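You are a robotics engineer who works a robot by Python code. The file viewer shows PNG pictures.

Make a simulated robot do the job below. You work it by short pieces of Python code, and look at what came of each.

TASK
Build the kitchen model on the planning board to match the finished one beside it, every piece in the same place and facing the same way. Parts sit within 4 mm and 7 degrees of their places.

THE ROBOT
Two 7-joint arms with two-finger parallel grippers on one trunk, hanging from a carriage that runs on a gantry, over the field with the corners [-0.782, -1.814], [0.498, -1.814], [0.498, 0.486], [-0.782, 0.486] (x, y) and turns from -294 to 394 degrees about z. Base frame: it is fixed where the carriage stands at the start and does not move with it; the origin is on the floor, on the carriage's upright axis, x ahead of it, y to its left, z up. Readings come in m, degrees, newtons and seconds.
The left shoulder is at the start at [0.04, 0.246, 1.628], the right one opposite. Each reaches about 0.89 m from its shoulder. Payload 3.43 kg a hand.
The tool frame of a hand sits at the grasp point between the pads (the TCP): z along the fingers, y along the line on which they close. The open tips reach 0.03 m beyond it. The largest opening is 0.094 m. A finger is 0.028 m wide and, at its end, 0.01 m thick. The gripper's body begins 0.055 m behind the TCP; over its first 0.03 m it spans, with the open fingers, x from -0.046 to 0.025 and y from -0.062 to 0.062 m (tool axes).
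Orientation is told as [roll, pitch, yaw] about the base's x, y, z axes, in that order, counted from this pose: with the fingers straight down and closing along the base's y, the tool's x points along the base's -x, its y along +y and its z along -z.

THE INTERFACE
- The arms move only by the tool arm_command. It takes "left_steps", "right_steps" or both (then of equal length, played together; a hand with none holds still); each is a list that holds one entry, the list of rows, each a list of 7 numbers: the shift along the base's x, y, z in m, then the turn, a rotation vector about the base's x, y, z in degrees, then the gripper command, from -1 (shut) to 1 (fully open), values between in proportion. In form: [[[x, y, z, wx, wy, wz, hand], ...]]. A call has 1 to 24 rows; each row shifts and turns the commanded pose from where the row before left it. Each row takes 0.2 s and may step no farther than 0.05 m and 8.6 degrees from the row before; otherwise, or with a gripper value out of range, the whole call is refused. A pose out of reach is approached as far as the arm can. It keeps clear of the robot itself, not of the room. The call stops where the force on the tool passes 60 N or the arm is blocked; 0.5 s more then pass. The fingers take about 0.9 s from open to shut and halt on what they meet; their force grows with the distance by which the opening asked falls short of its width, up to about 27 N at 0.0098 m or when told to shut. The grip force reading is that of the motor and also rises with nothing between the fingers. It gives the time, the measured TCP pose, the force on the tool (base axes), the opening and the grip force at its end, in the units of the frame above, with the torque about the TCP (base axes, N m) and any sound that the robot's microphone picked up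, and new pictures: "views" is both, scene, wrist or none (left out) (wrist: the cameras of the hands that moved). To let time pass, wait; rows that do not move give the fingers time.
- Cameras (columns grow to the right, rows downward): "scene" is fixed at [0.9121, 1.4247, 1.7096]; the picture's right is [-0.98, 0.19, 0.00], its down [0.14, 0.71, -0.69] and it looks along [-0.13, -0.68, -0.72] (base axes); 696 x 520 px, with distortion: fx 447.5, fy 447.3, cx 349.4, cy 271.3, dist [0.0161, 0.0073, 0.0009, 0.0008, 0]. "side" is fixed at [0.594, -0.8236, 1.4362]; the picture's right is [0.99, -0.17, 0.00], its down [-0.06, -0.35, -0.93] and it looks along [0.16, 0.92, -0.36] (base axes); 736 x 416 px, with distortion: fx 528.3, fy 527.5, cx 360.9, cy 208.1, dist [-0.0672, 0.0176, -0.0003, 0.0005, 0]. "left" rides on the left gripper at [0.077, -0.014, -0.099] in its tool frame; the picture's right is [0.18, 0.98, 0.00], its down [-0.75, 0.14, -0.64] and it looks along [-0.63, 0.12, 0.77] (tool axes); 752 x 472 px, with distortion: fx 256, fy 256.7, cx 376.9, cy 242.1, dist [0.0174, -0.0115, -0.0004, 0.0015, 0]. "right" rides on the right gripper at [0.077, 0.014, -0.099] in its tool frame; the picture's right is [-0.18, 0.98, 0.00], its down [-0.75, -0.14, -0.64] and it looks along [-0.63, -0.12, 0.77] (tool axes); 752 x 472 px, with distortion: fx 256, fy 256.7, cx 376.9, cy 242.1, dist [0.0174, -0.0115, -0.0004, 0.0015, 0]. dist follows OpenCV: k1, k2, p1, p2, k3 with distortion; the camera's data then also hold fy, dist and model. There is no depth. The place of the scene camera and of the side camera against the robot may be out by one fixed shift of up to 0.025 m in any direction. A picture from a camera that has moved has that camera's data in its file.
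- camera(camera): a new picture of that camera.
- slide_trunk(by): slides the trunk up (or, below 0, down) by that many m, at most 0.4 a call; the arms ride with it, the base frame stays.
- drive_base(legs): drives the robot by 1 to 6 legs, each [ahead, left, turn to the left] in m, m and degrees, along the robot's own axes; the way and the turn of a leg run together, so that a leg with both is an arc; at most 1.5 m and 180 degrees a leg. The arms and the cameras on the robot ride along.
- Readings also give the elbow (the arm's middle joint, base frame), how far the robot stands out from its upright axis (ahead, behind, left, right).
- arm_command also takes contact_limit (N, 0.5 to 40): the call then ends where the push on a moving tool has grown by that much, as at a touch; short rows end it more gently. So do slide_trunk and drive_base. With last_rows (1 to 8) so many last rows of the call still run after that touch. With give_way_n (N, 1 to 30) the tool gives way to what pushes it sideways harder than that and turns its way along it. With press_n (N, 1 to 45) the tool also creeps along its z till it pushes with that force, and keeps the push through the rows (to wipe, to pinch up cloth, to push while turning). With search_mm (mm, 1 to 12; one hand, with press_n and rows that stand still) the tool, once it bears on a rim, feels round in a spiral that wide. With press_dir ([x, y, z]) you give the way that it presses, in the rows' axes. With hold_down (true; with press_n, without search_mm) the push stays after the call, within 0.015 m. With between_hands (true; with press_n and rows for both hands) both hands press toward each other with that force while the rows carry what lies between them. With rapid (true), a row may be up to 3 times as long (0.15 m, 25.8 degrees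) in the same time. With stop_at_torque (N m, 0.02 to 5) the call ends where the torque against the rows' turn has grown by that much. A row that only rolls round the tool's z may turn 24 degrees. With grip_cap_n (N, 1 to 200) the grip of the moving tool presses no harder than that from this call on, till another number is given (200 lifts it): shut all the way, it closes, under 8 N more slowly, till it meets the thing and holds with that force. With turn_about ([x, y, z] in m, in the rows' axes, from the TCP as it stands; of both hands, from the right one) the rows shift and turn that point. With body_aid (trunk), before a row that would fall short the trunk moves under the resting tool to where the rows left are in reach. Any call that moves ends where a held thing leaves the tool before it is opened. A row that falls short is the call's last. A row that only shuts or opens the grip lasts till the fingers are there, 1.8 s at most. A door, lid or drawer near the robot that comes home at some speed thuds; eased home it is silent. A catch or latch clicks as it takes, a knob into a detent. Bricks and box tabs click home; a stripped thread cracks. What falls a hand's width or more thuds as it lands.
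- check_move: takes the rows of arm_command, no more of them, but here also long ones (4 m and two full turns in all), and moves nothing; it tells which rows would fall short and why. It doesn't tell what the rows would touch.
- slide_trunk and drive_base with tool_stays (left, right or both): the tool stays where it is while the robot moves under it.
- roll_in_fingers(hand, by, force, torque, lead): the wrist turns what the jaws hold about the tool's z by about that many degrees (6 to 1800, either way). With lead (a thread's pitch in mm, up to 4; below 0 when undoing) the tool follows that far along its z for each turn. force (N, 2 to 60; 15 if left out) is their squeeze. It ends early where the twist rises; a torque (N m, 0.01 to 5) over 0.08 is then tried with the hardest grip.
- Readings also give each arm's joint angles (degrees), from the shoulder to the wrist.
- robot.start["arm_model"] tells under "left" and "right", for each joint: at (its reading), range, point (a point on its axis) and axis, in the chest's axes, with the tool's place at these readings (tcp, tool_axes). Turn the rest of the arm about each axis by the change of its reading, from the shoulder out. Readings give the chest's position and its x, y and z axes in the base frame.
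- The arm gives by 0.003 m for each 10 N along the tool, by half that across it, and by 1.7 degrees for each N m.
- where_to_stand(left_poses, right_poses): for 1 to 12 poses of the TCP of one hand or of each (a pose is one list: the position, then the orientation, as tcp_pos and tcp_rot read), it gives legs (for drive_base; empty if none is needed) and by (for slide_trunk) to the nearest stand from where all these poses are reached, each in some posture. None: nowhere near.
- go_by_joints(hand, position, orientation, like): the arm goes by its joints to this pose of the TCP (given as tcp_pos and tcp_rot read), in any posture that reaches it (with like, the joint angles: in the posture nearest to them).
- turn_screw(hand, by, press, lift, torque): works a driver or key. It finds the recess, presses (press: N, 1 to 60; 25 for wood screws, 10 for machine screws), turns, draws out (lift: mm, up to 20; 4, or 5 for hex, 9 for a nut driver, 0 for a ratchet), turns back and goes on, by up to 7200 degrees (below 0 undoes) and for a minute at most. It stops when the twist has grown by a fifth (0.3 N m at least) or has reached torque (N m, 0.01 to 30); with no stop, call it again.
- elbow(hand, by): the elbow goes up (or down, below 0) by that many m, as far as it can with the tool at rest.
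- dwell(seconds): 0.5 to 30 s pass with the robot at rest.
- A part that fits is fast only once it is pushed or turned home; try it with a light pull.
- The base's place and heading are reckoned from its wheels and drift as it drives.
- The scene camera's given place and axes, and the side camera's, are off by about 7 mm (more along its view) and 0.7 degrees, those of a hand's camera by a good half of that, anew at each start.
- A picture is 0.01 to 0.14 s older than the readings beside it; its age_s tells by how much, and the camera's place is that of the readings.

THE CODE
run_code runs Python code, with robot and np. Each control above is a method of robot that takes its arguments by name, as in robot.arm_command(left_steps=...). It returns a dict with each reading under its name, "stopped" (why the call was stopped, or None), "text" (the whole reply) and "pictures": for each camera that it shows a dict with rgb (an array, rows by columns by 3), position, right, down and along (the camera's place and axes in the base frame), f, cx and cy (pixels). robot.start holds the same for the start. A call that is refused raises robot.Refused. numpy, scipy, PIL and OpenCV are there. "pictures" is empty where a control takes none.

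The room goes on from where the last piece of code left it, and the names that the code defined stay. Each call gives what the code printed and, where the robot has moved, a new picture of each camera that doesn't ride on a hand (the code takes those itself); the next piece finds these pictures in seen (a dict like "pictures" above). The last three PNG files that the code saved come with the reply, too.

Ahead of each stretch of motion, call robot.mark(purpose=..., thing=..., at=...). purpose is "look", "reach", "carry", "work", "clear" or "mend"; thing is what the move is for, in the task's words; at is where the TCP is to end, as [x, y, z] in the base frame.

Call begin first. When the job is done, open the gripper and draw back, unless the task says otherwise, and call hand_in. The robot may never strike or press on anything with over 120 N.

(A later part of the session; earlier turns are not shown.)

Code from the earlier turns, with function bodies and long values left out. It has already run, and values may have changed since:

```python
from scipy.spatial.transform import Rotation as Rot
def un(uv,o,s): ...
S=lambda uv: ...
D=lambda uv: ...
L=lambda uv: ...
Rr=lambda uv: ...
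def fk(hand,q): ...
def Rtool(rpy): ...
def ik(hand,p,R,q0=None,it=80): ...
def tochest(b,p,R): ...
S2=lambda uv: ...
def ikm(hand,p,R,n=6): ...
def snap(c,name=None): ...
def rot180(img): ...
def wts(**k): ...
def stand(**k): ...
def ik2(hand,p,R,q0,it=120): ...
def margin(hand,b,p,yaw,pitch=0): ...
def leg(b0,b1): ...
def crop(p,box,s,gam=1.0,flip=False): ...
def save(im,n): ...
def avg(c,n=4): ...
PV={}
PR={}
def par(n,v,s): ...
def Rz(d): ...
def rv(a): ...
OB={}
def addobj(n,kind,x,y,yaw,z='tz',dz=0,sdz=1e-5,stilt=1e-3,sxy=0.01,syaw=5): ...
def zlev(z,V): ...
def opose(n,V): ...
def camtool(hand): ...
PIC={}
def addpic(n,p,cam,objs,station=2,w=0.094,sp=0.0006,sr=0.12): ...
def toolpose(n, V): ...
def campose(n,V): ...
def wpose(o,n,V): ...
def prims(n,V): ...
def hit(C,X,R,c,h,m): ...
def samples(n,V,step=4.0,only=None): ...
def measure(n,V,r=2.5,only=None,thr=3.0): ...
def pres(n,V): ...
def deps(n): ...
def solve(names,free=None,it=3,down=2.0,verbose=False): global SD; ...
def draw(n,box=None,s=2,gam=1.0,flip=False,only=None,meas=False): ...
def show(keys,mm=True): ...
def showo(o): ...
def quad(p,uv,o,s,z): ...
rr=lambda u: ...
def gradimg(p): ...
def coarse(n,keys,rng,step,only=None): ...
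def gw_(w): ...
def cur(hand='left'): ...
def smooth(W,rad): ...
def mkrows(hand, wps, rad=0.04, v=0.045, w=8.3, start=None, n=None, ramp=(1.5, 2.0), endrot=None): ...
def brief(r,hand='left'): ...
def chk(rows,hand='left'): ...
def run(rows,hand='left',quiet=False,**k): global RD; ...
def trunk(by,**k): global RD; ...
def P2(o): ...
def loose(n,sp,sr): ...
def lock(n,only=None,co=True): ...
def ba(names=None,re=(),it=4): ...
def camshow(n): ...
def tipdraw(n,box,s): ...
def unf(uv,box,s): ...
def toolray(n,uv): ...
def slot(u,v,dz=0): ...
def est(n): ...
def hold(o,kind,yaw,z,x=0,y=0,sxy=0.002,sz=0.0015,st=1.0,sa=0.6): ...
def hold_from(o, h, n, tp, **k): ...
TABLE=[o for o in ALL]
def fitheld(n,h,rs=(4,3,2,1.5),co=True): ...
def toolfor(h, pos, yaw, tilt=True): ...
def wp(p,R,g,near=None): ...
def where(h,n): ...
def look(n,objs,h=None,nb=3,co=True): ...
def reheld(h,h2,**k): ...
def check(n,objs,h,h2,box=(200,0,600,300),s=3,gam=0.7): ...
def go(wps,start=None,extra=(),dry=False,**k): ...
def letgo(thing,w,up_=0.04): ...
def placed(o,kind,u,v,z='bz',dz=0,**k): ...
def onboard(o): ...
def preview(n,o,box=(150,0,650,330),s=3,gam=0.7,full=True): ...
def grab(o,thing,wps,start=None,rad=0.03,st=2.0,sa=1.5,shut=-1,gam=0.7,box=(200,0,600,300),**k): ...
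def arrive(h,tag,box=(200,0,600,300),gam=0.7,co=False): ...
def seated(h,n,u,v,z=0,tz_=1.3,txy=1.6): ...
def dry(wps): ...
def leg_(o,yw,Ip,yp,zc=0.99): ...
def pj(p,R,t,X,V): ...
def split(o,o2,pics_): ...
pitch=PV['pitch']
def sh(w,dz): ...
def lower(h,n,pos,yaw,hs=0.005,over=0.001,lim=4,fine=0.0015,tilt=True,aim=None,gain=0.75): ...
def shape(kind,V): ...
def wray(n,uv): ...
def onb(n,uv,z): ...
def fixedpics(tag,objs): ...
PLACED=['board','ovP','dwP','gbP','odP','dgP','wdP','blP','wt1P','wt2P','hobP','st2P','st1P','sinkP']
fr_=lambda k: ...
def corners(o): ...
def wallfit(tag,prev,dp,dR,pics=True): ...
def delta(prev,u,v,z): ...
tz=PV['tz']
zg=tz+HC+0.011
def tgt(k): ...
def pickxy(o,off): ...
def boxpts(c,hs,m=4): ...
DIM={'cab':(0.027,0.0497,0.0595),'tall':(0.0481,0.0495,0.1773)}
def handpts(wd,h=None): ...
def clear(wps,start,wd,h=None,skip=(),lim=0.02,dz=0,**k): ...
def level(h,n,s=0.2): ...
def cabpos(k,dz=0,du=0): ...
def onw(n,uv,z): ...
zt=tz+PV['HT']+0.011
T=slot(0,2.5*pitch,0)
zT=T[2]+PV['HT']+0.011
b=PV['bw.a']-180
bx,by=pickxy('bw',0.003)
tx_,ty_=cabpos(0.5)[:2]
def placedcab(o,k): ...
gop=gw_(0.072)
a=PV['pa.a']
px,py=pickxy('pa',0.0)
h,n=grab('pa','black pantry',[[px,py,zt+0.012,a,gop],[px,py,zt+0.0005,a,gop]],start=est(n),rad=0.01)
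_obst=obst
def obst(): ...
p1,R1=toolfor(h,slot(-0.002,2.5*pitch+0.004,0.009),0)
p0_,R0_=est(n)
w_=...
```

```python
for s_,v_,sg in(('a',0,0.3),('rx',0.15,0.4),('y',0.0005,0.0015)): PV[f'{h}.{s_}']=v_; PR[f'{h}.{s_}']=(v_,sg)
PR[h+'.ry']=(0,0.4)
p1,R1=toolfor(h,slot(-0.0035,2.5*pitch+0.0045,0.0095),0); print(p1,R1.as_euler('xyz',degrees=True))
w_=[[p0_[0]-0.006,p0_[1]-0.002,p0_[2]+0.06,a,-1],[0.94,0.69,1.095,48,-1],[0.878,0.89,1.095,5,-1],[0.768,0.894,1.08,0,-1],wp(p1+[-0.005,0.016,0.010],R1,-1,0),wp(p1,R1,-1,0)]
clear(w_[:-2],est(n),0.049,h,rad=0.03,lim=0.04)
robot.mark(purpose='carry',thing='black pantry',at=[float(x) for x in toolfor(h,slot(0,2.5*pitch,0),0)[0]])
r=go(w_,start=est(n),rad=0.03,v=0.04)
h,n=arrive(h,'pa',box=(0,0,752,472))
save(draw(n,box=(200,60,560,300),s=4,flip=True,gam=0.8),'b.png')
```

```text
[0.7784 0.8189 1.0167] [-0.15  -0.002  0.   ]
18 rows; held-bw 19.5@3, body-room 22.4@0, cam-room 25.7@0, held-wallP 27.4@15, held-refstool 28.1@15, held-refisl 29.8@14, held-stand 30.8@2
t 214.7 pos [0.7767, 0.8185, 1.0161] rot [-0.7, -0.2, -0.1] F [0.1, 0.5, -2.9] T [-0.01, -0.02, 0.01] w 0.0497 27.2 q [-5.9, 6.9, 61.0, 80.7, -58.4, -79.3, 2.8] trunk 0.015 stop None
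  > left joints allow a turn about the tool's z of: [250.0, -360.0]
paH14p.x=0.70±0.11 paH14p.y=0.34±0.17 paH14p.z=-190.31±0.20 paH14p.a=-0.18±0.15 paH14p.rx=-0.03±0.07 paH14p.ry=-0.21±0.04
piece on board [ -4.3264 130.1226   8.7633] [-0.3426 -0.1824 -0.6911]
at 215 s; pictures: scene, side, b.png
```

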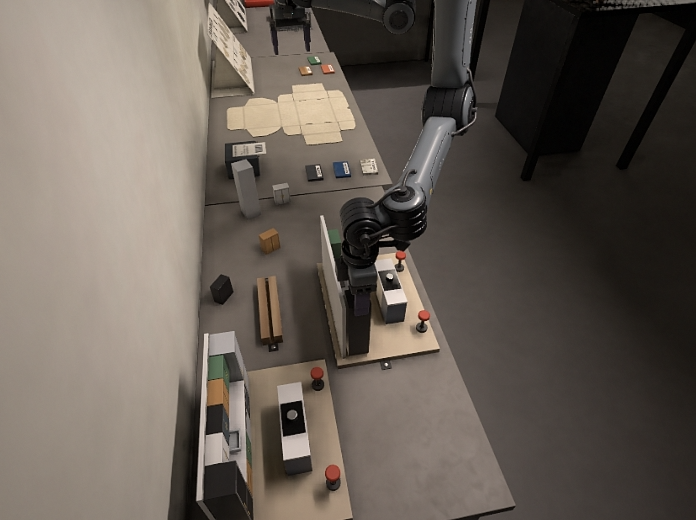

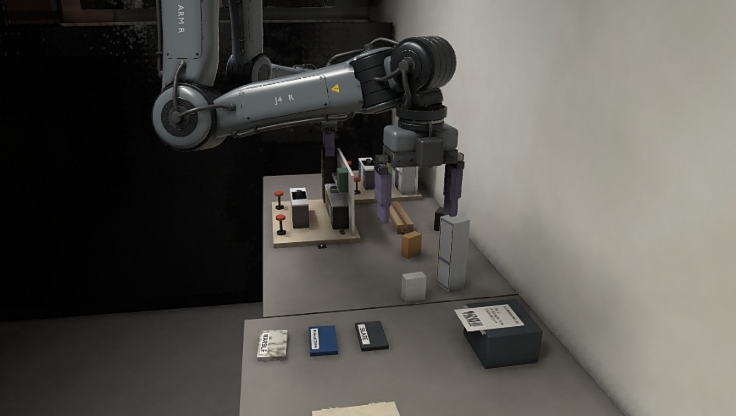

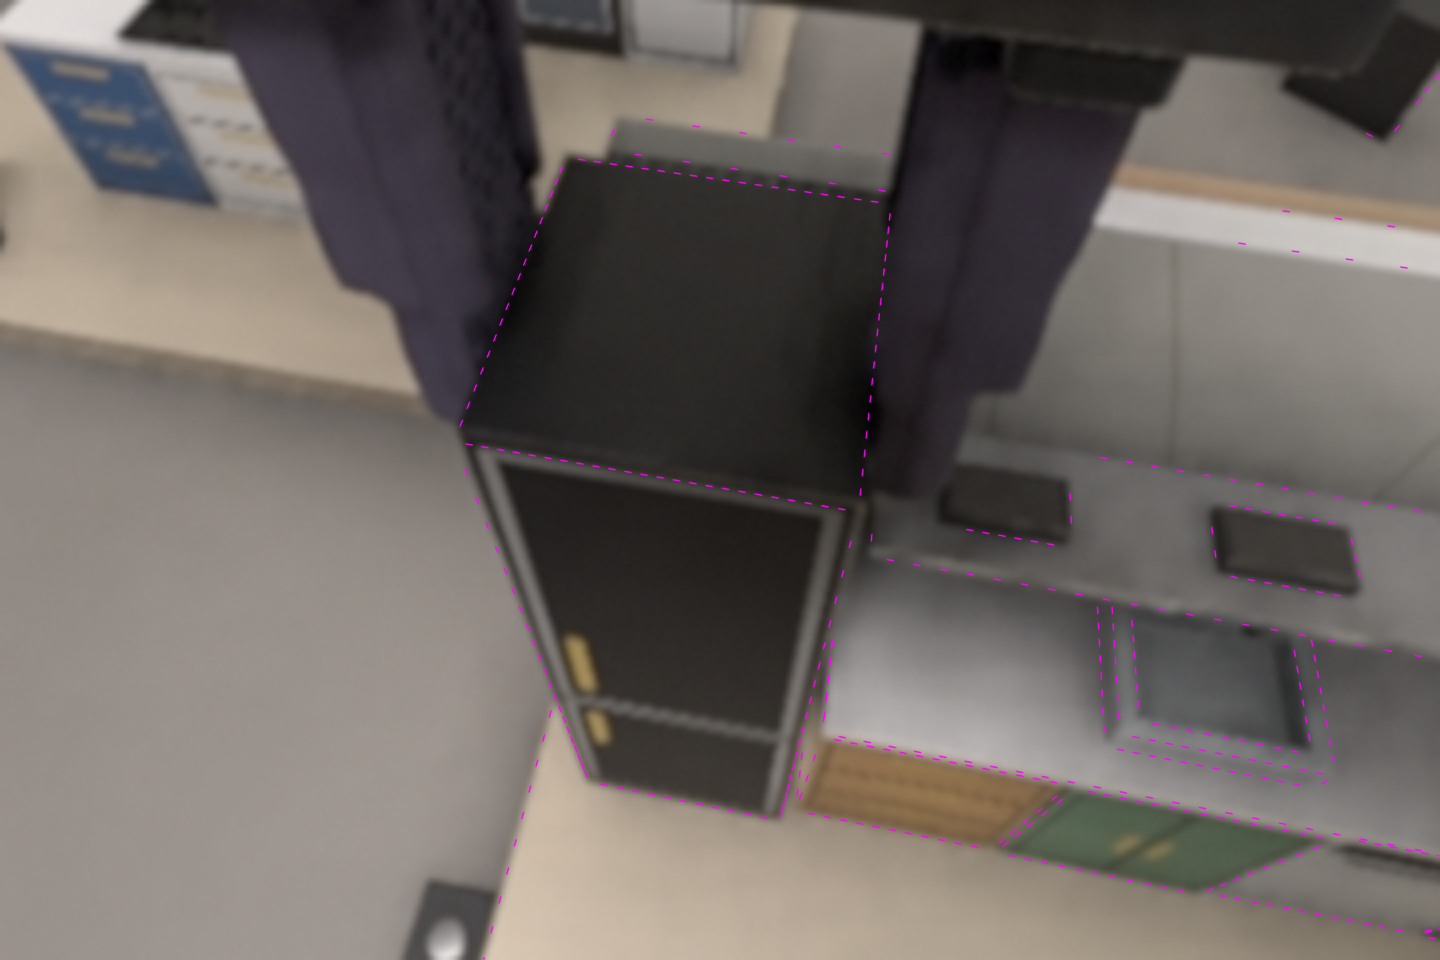

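```python
r=lower(h,n,slot(-0.0002,2.5*pitch+0.0002,0),0,hs=0.0055,over=0.0015,lim=3,aim=(p1,R1))
h2=h+'q'; n2='q_pa'
check(n2,TABLE,h,h2,box=(200,60,560,300),s=4)
```

```text
correction [ 4.6569 -4.5275 -3.2538] [0.5627 0.1857 0.2727] seat z 1.007 rows 7
t 216.2 pos [0.783, 0.8138, 1.0111] rot [0.0, 0.0, 0.2] F [-0.7, -0.1, -1.8] T [-0.08, -0.06, 0.03] w 0.0497 27.1 q [-7.0, 7.3, 57.8, 80.7, -55.6, -78.0, 3.5] trunk 0.015 stop stopped in row 5 (left hand): the force on the tool changed by as much as was asked; the commanded pose now lies on the row's line, as far along as the tool got
  > left joints allow a turn about the tool's z of: [250.0, -360.0]
  > stopped in row 5 (left hand): the force on the tool changed by as much as was asked; the commanded pose now lies on the row's line, as far along as the tool got
paH14pq.x=0.58±0.11 paH14pq.y=0.24±0.16 paH14pq.z=-189.47±0.20 paH14pq.a=-0.29±0.15 paH14pq.rx=0.02±0.07 paH14pq.ry=-0.28±0.04
piece on board [  0.0391 128.3844   5.0033] [-0.1478 -0.0372  0.0977]
at 216 s; pictures: scene, side, a.png
```

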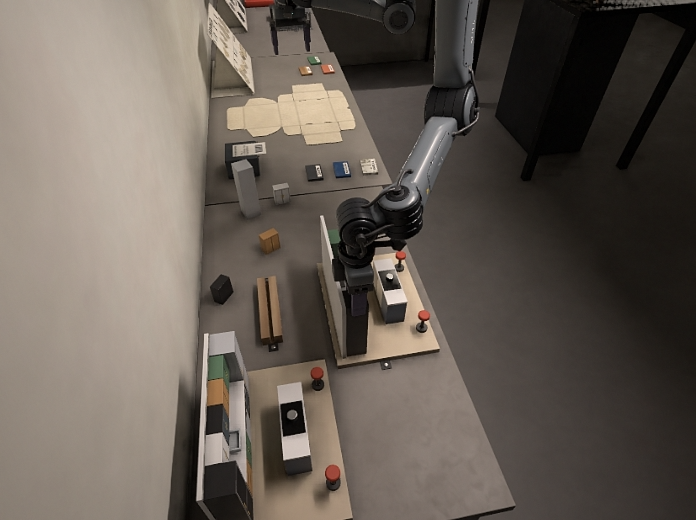

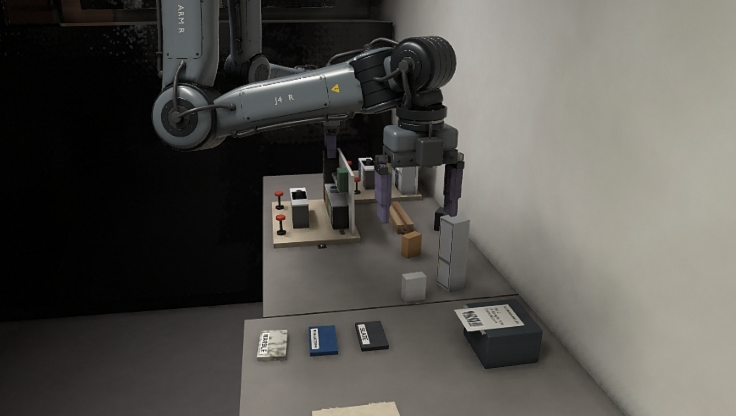

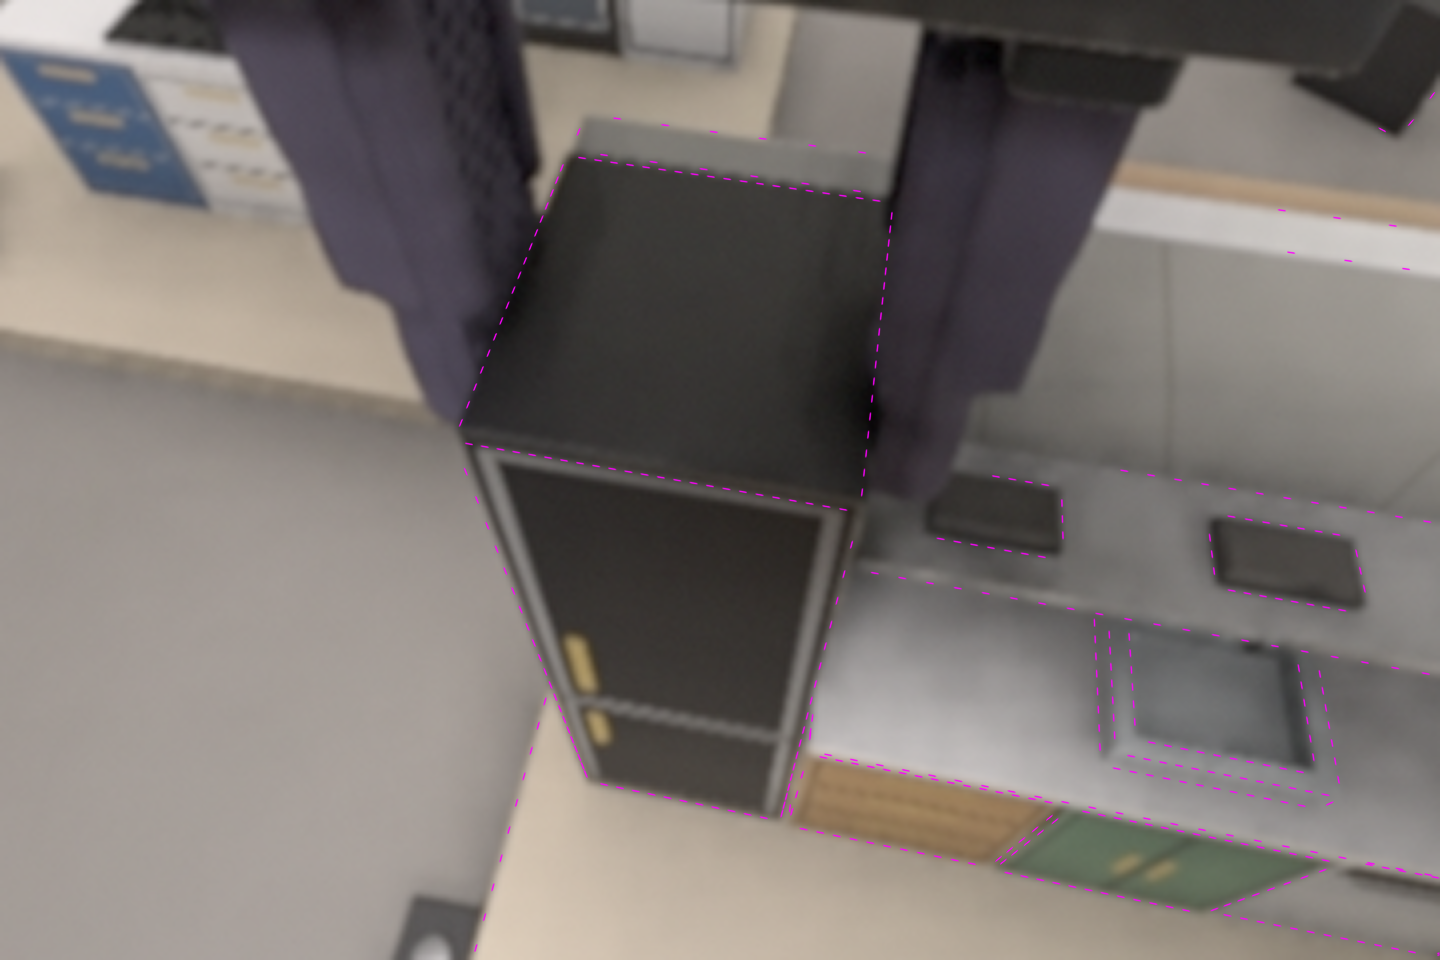

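```python
def freefit(o,kind,hh,nn,extra=(),sdz=0.0005):
    Rw_,tw_=wpose(hh,nn,PV); e=Rot.from_matrix(Rw_).as_euler('xyz',degrees=True)
    addobj(o,kind,tw_[0],tw_[1],e[2],z='tz',dz=tw_[2]-PV['tz'],sdz=sdz,stilt=0.5,sxy=0.002,syaw=1)
    PV[o+'.rx']=e[0]; PV[o+'.ry']=e[1]
    objs=PLACED+[t for t in TABLE if t.endswith('P') and t not in PLACED]+[o]
    hn='f_'+o; PIC[hn]=dict(PIC[nn]); PIC[hn]['objs']=objs
    for s_ in('tx','ty','tz','rx','ry','rz'): PV[f'{hn}.{s_}']=PV[f'{nn}.{s_}']; PR[f'{hn}.{s_}']=PR[f'{nn}.{s_}']
    NS=fixedpics(o,objs)+[hn]
    for r_ in(2,1.5,1.2):
        for x in NS: measure(x,PV,r_,thr=2.0)
        solve(NS,free=lambda k:k.split('.')[0] in [o,hn]+list(extra),down=1.5)
    showo(o); onboard(o); 
    if extra: show(list(extra))
    return NS
oldT=(PV['WT'],PV['DT'])
NS=freefit('paQ','tall',h2,n2,extra=('WT','DT'))
save(draw(NS[0],(330,305,385,370),16,gam=0.7),'b.png')
save(draw(NS[2],box=(340,80,440,150),s=12,flip=True,gam=0.6),'a.png')
save(draw('sc_gw',(330,305,385,370),16,gam=0.7),'c.png')
for o in('ovP','dwP','gbP','odP','wt1P','gwP','wallP'): onboard(o)
```

```text
paQ.x=783.16±0.14 paQ.y=815.21±0.17 paQ.z=21.60±0.24 paQ.a=-0.06±0.16 paQ.rx=0.28±0.07 paQ.ry=-0.06±0.05
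paQ [  0.07 128.56   5.74] [-0.08 -0.06  0.28]
WT=48.93±0.15 DT=48.68±0.14
ovP [  0.17 -76.15   0.  ] [-0.14  0.    0.  ]
dwP [  0.45 -26.1    0.  ] [0.29 0.   0.  ]
gbP [-0.35 25.86  0.  ] [-0.14  0.    0.  ]
odP [ 0.07 76.95  0.  ] [0.08 0.   0.  ]
wt1P [ 0.19  0.69 71.33] [-0.05 -0.07 -0.07]
gwP [ 10.99 -77.69 115.67] [-0.02  0.    0.  ]
wallP [ 28.75  -1.   -16.88] [-0.08  0.05  0.02]
at 216 s; pictures: b.png, a.png, c.png
```

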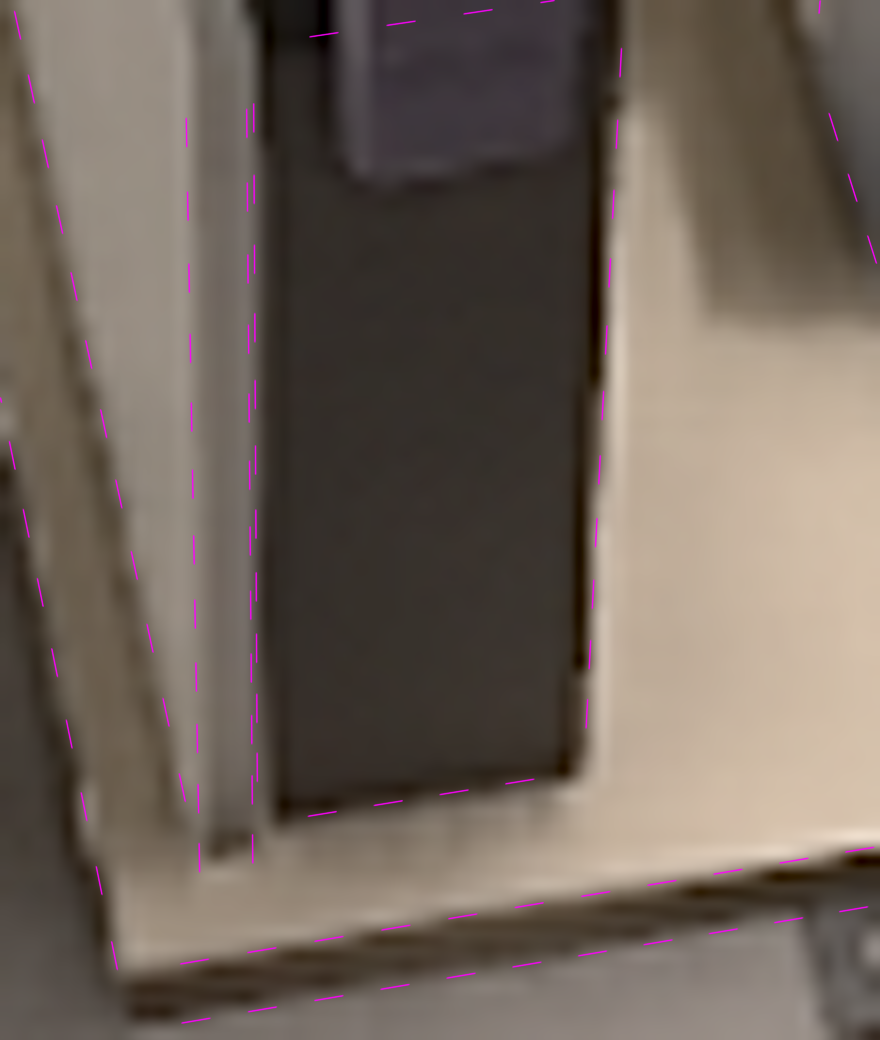

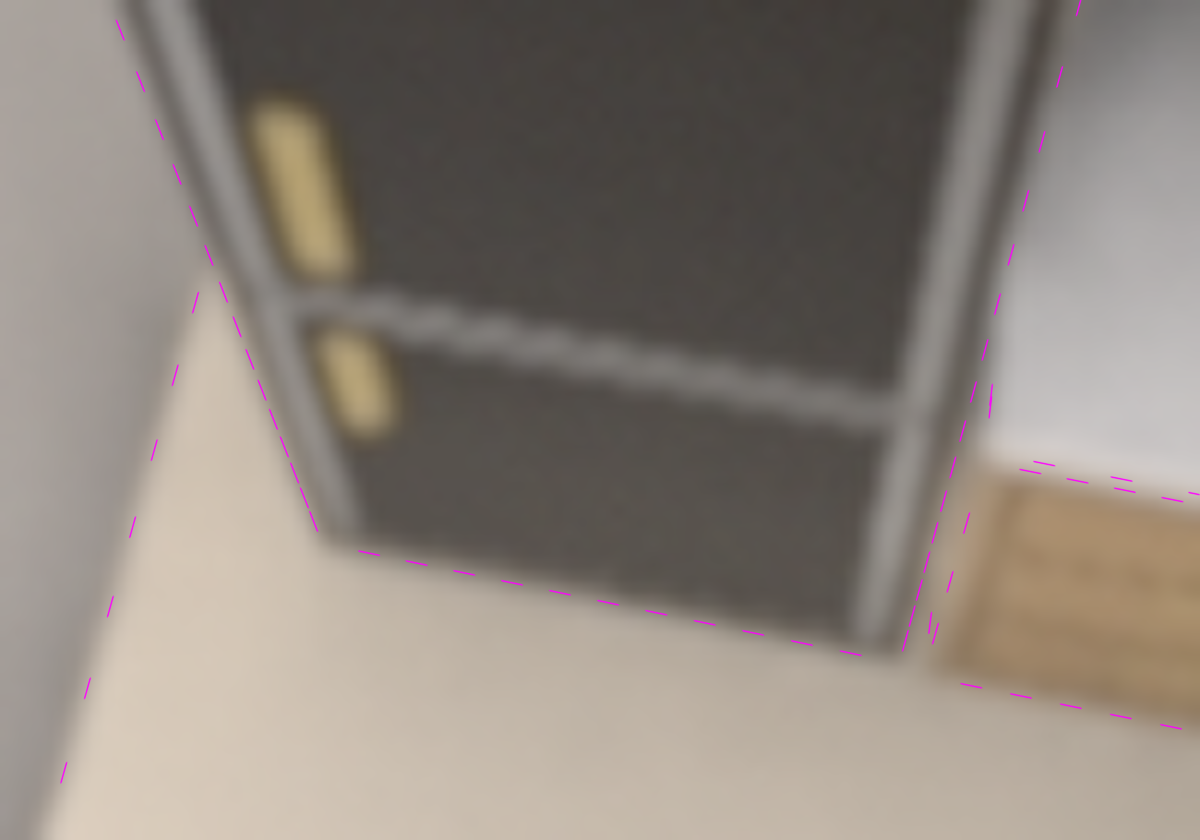

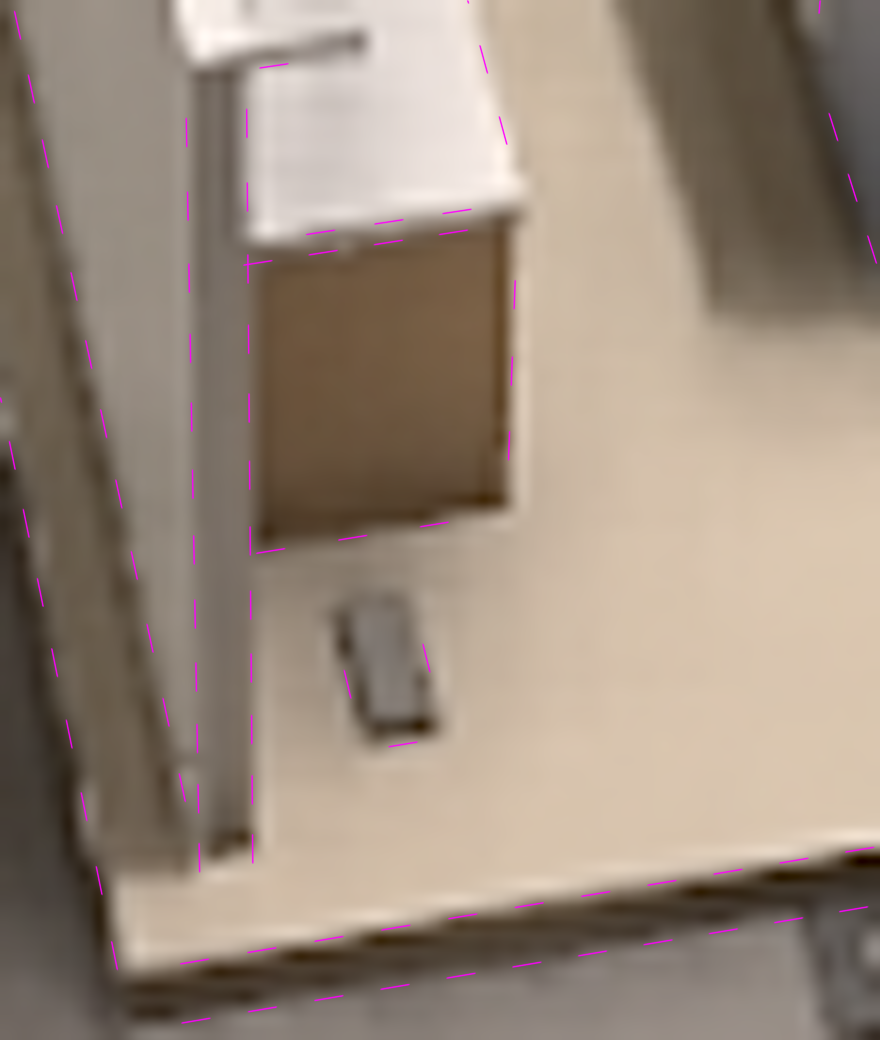

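```python
PV['WT'],PV['DT']=0.0492,0.0482
rows=[[0.0001,-0.0009,0.0008,0,0,0,-1],[0,0,-0.0006,0,0,0,-1]]+[[0,0,-0.0013,0,0,0,-1]]*5
r=run(rows,contact_limit=3.5)
h3=h+'r'; n3='r_pa'
check(n3,TABLE,h2,h3,box=(200,60,560,300),s=4)
```

```text
t 218.3 pos [0.7826, 0.8131, 1.0077] rot [0.0, -0.1, 0.2] F [-0.6, 0.5, -1.7] T [0.03, -0.01, -0.04] w 0.0497 27.4 q [-7.5, 7.6, 56.9, 80.3, -54.8, -77.1, 3.5] trunk 0.015 stop stopped in row 7 (left hand): the force on the tool changed by as much as was asked; the commanded pose now lies on the row's line, as far along as the tool got
  > left joints allow a turn about the tool's z of: [250.0, -360.0]
  > stopped in row 7 (left hand): the force on the tool changed by as much as was asked; the commanded pose now lies on the row's line, as far along as the tool got
paH14pr.x=0.75±0.11 paH14pr.y=0.41±0.15 paH14pr.z=-189.60±0.20 paH14pr.a=-0.31±0.14 paH14pr.rx=0.14±0.06 paH14pr.ry=-0.30±0.04
piece on board [  0.2591 127.6019   1.2146] [-0.2334 -0.1161  0.1971]
at 218 s; pictures: scene, side, a.png
```

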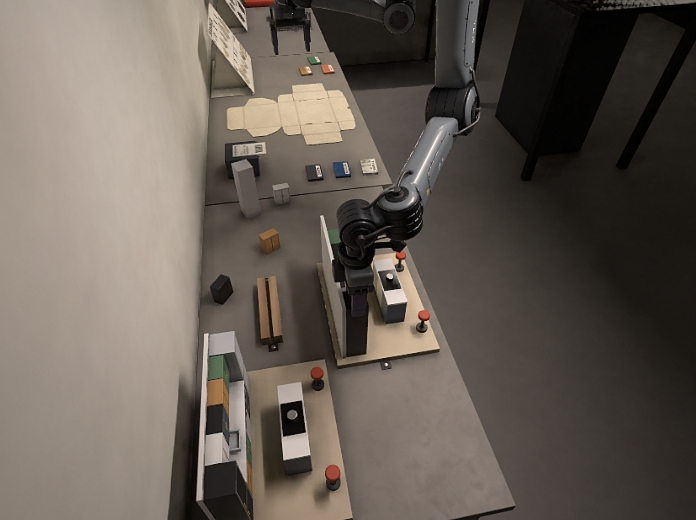

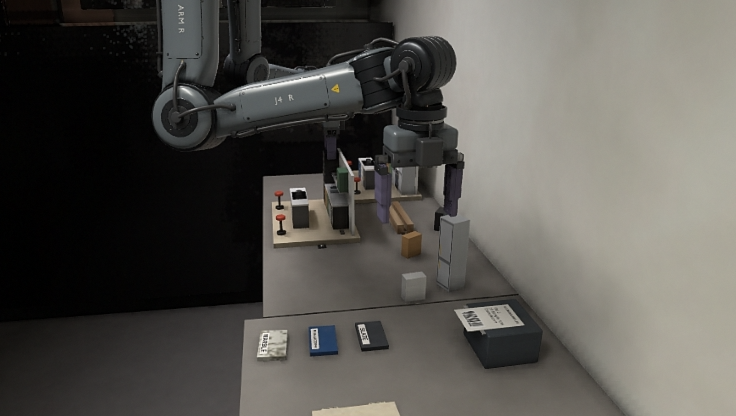

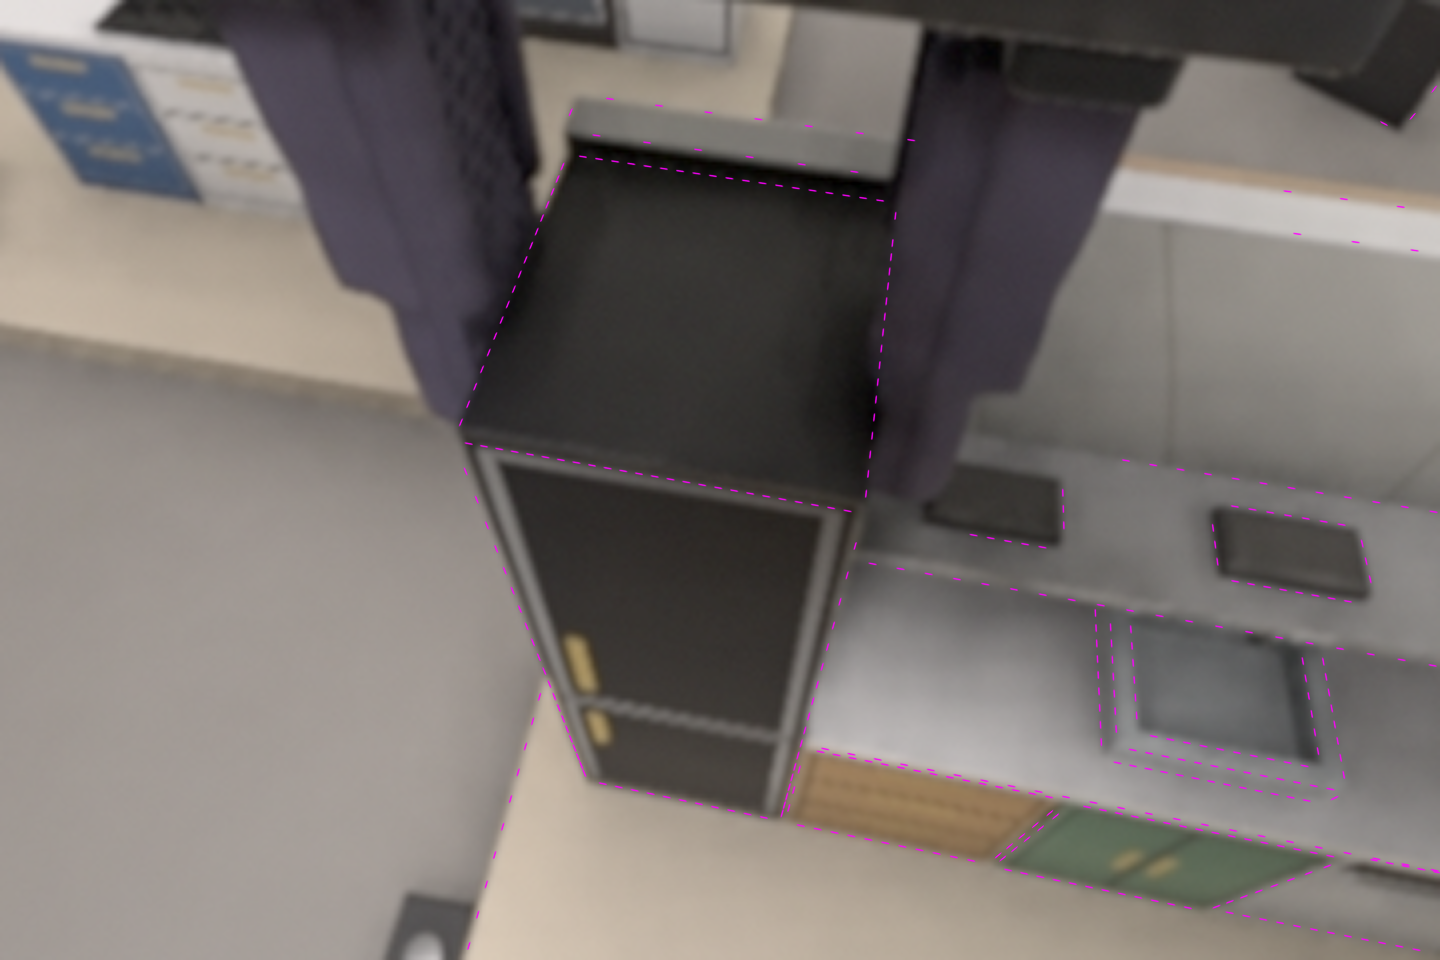

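```python
for uv in[(1003,460),(940,680),(865,930)]:
    print('a_pa',onw('a_pa',unf(uv,(0,0,752,472),2),tz))
for r_ in(2,1.5):
    for nn in('a_pa','g_pa14'):
        if nn in PIC: measure(nn,PV,r_)
    solve([x for x in('a_pa','g_pa14','sc0') if x in PIC],free=lambda k:k.split('.')[0] in['bw'],down=1.5)
showo('bw'); print([k for k in PIC][-10:])
def handpts(wd,h=None):
    P={}
    P['tips']=np.vstack([boxpts([0,s*(wd/2+.005),-.0205],[.014,.005,.0095],5) for s in(-1,1)])
    P['fing']=np.vstack([boxpts([0,s*(wd/2+.007),.022],[.014,.009,.033],5) for s in(-1,1)])
    P['body']=np.vstack([boxpts([0,0,.09],[.026,.054,.035],9),boxpts([.035,0,.085],[.012,.02,.03],4)])
    P['cam']=boxpts([-.08,-0.014,.11],[.025,.025,.03],5); P['wrist']=boxpts([0,0,.19],[.04,.04,.04],5)
    if h:
        d_=np.array(DIM[OB[h]['kind']]); Rh_=Rot.from_euler('xyz',[PV[h+'.rx'],PV[h+'.ry'],0],degrees=True)*Rot.from_euler('z',PV[h+'.a'],degrees=True)
        P['held']=Rh_.apply(boxpts([0,0,d_[2]/2],d_/2,7))+[PV[h+'.x'],PV[h+'.y'],PV[h+'.z']]
    return P
placed('pa','tall',0.0,2.5*pitch); print(TABLE)
p0_=cur()[0]; b=PV['bw.a']-180; bx,by=pickxy('bw',0.003); gop=gw_(0.068)
eb=np.array([np.cos(np.radians(b)),np.sin(np.radians(b))])
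hv=np.array([bx,by])-0.010*eb
w_=[[p0_[0]-0.001,p0_[1],1.058,0,gw_(0.066)],[0.90,0.73,1.058,-15,gop,-2],[hv[0],hv[1],zg+0.035+0.11,b,gop,-5]]
clear(w_,None,0.066,rad=0.02,lim=0.03); go(w_,rad=0.02,dry=True)
Rb_=Rot.from_euler('ZYX',[b,-5,0],degrees=True)
clear([[bx,by,zg+0.0015,b,gop,-5]],(np.array([*hv,zg+0.035]),Rb_),0.068,lim=0.03)
dry([w_[0][:4],w_[1][:4],[*w_[2][:4],-5],[bx,by,zg+0.11,b,-5]])
```

```text
a_pa [1.1514 0.7599 0.8007]
a_pa [1.1544 0.5651 0.8007]
a_pa [1.1551 0.4396 0.8007]
bw.x=1089.86±0.20 bw.y=580.03±0.24 bw.a=147.05±0.67
['p_gw', 'q_gw', 'a_pa', 'g_pa14', 'p_pa', 'q_pa', 'f_paQ', 'sc_paQ', 'si_paQ', 'r_pa']
['board', 'fr', 'ww', 'bw', 'ow', 'stand', 'ovP', 'dwP', 'gbP', 'odP', 'dgP', 'wdP', 'blP', 'wt1P', 'wt2P', 'hobP', 'st2P', 'st1P', 'sinkP', 'wallP', 'gwP', 'pa']
12 rows; tips-pa 6.9@0, fing-pa 8.0@0, tips-wallP 10.1@1, fing-wallP 11.5@0, body-room 19.9@11, wrist-room 22.8@11, fing-room 27.9@11, tips-room 29.7@11
12 every row is in reach
3 rows; fing-bw 7.2@2, tips-bw 9.1@1, body-room 11.5@2, wrist-room 14.4@2, fing-room 18.9@2, tips-room 20.8@2
4 every row is in reach
at 218 s; pictures: scene, side
```

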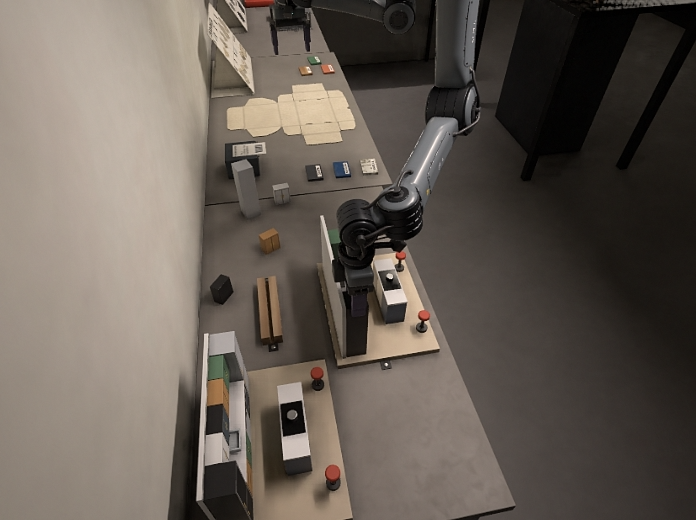

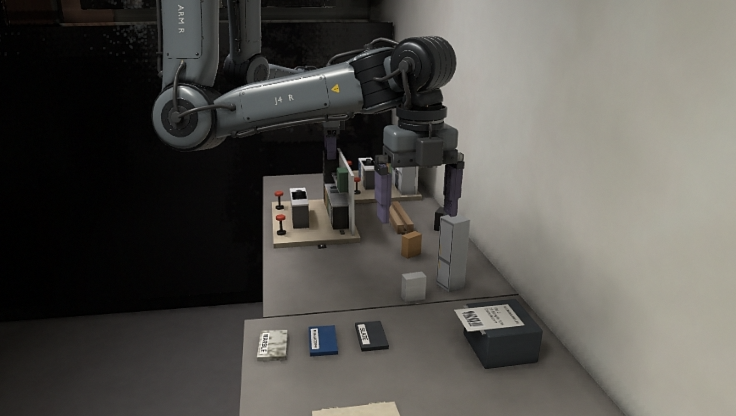

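```python
TABLE.remove('pa'); addobj('pa','tall',1.05769,0.48955,108.43)
placed('paP','tall',0.0,2.5*pitch)
robot.mark(purpose='clear',thing='black pantry',at=[float(p0_[0]),float(p0_[1]),1.058])
r=run([[0,0,0,0,0,0,gw_(0.066)]],quiet=True)
robot.mark(purpose='reach',thing='black wall cabinet',at=[float(bx),float(by),float(zg)])
r=go(w_,rad=0.02)
trunk(-0.11)
n='a_bw'; look(n,TABLE)
for r_ in(3,2,1.5):
    measure(n,PV,r_); solve([n],free=lambda k:k.split('.')[0] in['bw'],down=1.5)
showo('bw'); print(est(n)[0],est(n)[1].as_euler('ZYX',degrees=True))
save(draw(n,box=(0,0,752,472),s=2,flip=True,gam=0.6),'a.png')
```

```text
t 222.0 pos [1.0842, 0.5842, 1.0149] rot [-0.1, -4.8, -33.1] F [-0.5, 0.6, -0.7] T [0.0, -0.04, -0.03] w 0.0683 0.1 q [27.0, 14.1, 4.4, 45.7, -35.3, -66.4, -3.9] trunk 0.015 stop None
  > left joints allow a turn about the tool's z of: [280.0, -350.0]
t 223.8 pos [1.0845, 0.5842, 0.9081] rot [0.0, -4.9, -33.0] F [0.3, -0.1, 0.5] T [0.03, 0.0, -0.06] w 0.0683 0.1 q [27.0, 14.1, 4.3, 45.8, -35.6, -66.3, -3.5] trunk 0.125 stop None
bw.x=1089.90±0.07 bw.y=579.98±0.06 bw.a=144.96±0.24
[1.0829 0.5841 0.9064] [-32.9551  -4.6652   0.1682]
at 224 s; pictures: scene, side, a.png
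```

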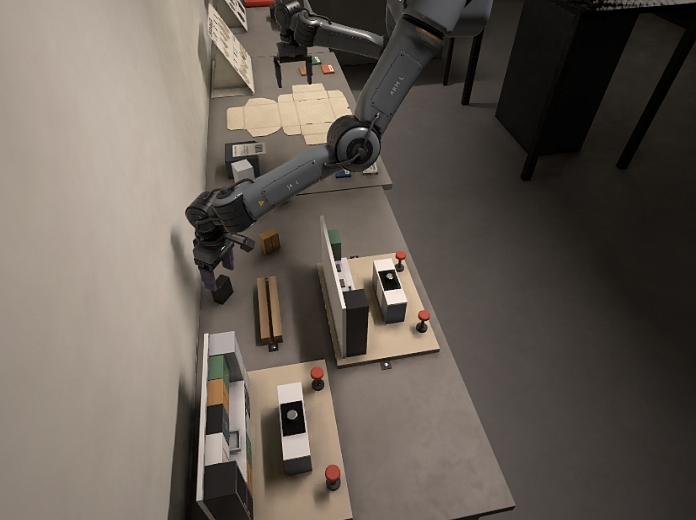

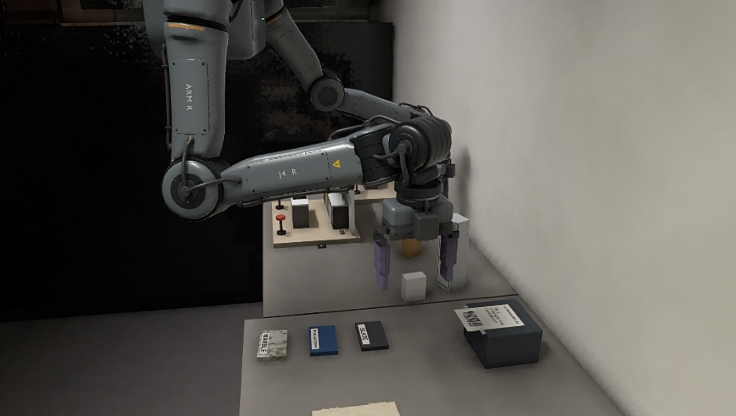

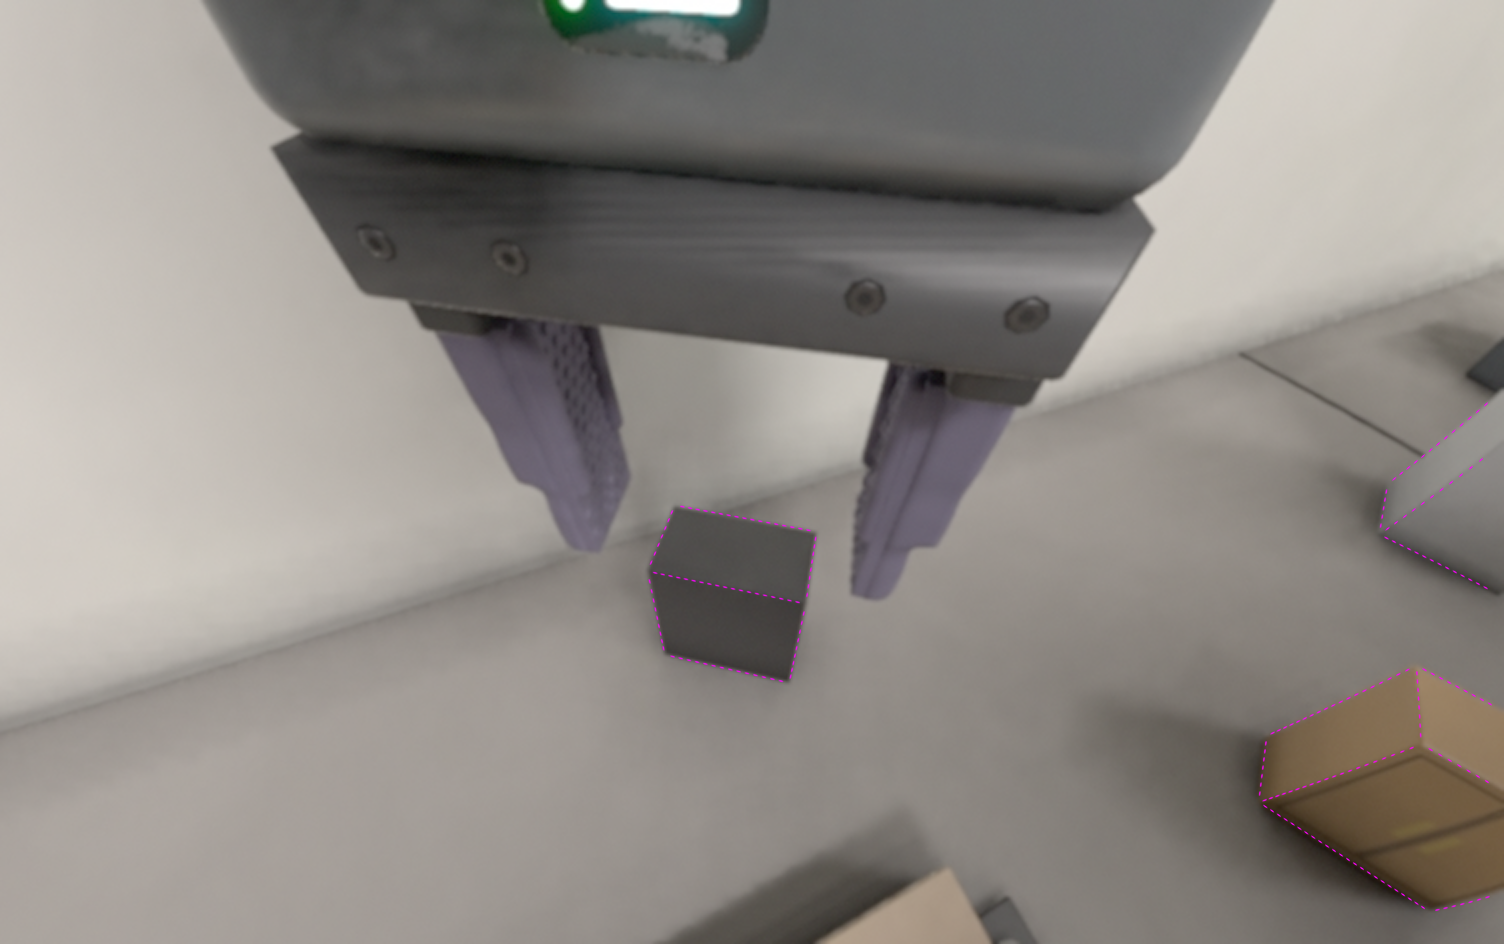

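```python
for uv in[(20,728),(300,637),(560,553),(1240,353)]: print(onw(n,unf(uv,(0,0,752,472),2),tz))
b=PV['bw.a']-180; bx,by=pickxy('bw',0.0033)
w_=[[bx-0.001*eb[0],by-0.001*eb[1],zg+0.014,b,gop,-5],[bx,by,zg+0.0015,b,gop,-5]]
clear(w_,est(n),0.068,lim=0.03,rad=0.01)
h,n=grab('bw','black wall cabinet',w_,start=est(n),rad=0.01)
h0=h; print(est(n)[0],est(n)[1].as_euler('ZYX',degrees=True))
```

```text
[1.1513 0.8232 0.8007]
[1.1537 0.7368 0.8007]
[1.1558 0.6381 0.8007]
[1.149  0.1692 0.8007]
3 rows; fing-bw 7.2@2, tips-bw 8.8@1, body-room 10.1@2, wrist-room 13.5@2, fing-room 17.5@2, tips-room 19.6@2
t 226.2 pos [1.0928, 0.5782, 0.8724] rot [-0.1, -5.1, -35.1] F [-0.7, 0.5, 0.0] T [-0.04, -0.02, -0.02] w 0.049 27.2 q [34.0, 13.7, -1.0, 29.3, -27.9, -56.4, -11.3] trunk 0.125 stop None
  > left joints allow a turn about the tool's z of: [180.0, -270.0]
bwH15.x=-8.76±0.09 bwH15.y=0.36±0.14 bwH15.z=-71.47±0.19 bwH15.a=180.13±0.22 bwH15.rx=-0.04±0.19 bwH15.ry=4.93±0.13
[1.0925 0.579  0.8728] [-35.0107  -5.1971   0.0539]
at 226 s; pictures: scene, side, b.png
```

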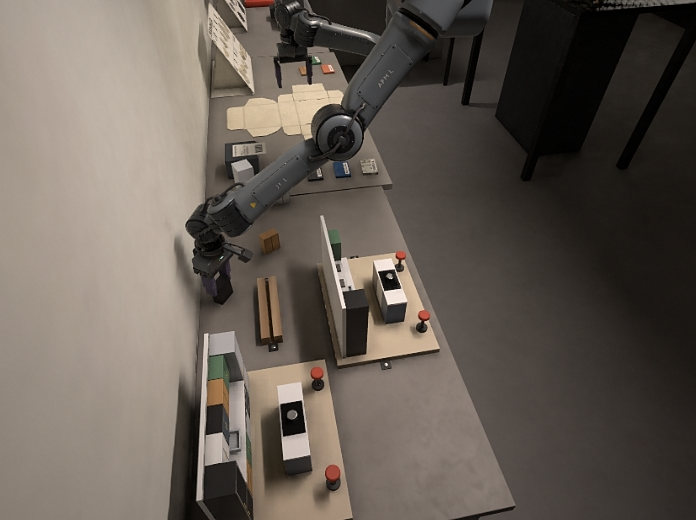

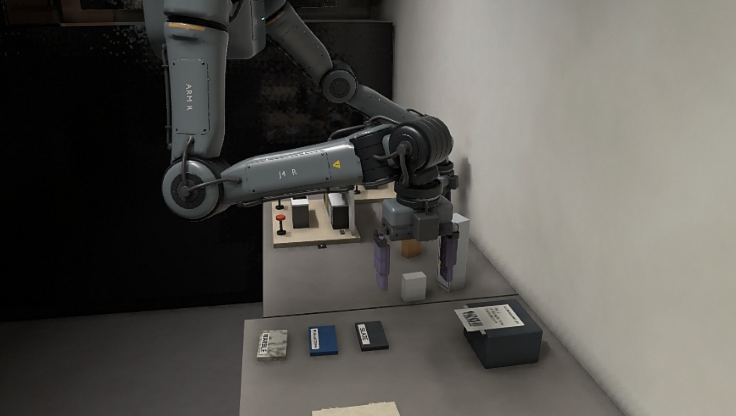

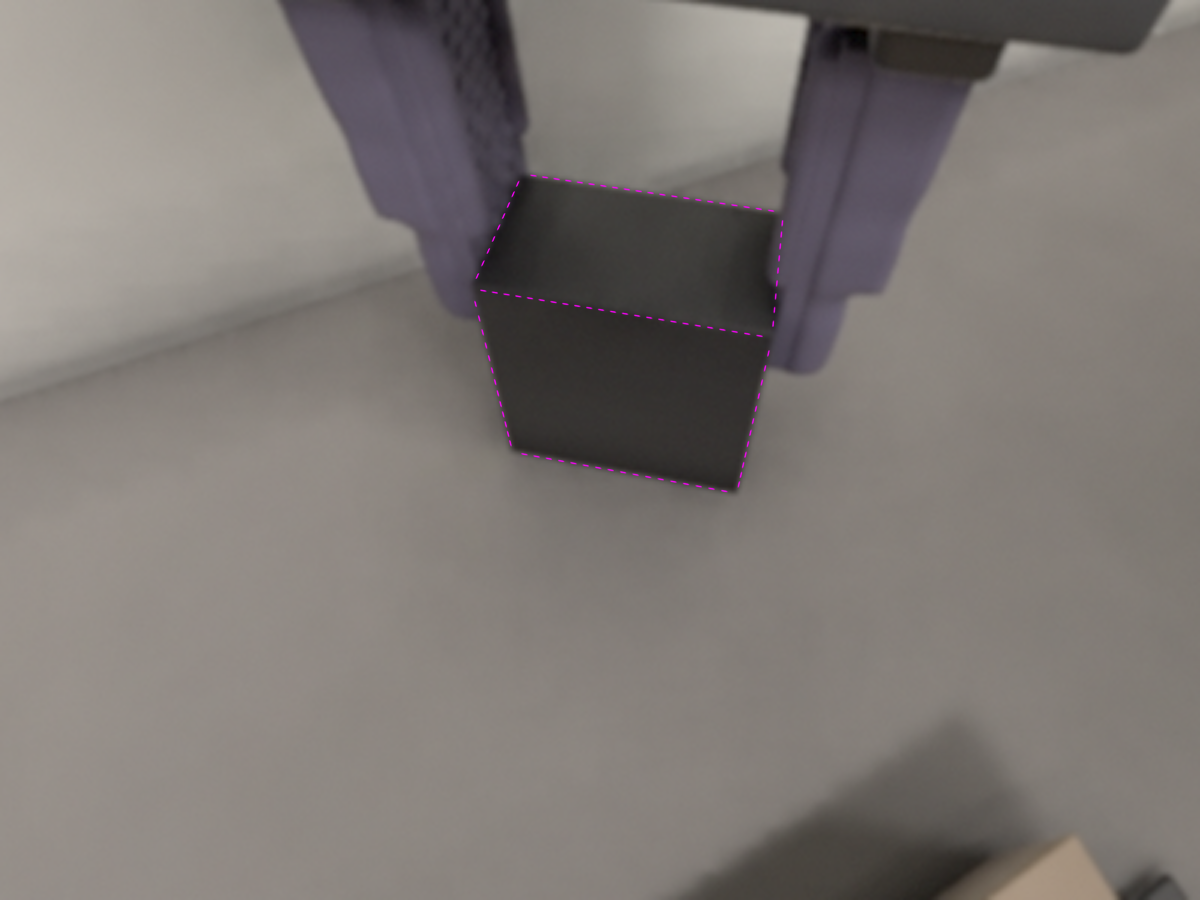

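```python
def toolfor2(h,pos,yaw=0):
    p_,R_=toolfor(h,pos,yaw); return p_,R_
p1,R1=toolfor(h,cabpos(0.5,0.008,-0.004),0); print(p1,R1.as_euler('ZYX',degrees=True),wp(p1,R1,-1,-180))
p0_,R0_=est(n); st_=(p0_+[0,0,0.11],R0_)
w_=[[p0_[0]-0.05,p0_[1]+0.02,1.04,-50,-1,-5],[0.90,0.68,1.095,-130,-1,-5],wp([p1[0]-0.012,p1[1],1.097],R1,-1,-180),wp(p1+[-0.004,0,0.02],R1,-1,-180),wp(p1,R1,-1,-180)]
clear(w_,st_,0.049,h,rad=0.02,lim=0.03); clear(w_[:3],st_,0.049,h,rad=0.02,lim=0.03)
dry([[q[0],q[1],q[2]-0.11,q[3],-5] for q in w_])
out=mkrows('left',w_,start=st_,rad=0.02); rows=out[0] if isinstance(out,tuple) else out
print(len(rows),chk(rows)['text'])
```

```text
[0.7877 0.7116 1.0122] [179.8695  -4.9314   0.0373] [np.float64(0.7876882076555349), np.float64(0.7115991293547491), np.float64(1.012242776100933), np.float64(-180.13051357180186), -1, np.float64(-4.931445684792812), np.float64(0.037310637394706955)]
21 rows; held-wallP 4.2@20, held-studs 4.5@20, fing-wallP 7.4@20, tips-wallP 7.4@20, held-shelf 8.0@20, held-tap 10.7@20, body-room 12.4@0, wrist-room 16.2@0, fing-room 25.1@0, tips-room 27.2@0
20 rows; body-room 12.3@0, wrist-room 16.2@0, fing-room 25.0@0, held-wallP 25.1@15, tips-room 27.1@0
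5 every row is in reach
21 left hand would fall short: row 18 (row 18: the arm would meet the robot's body; short by 0.02 m and 8.0 degrees; another posture of the arm reaches the last pose; with body_aid the robot looks for a place from which the rows are in reach)
at 226 s; pictures: scene, side
```

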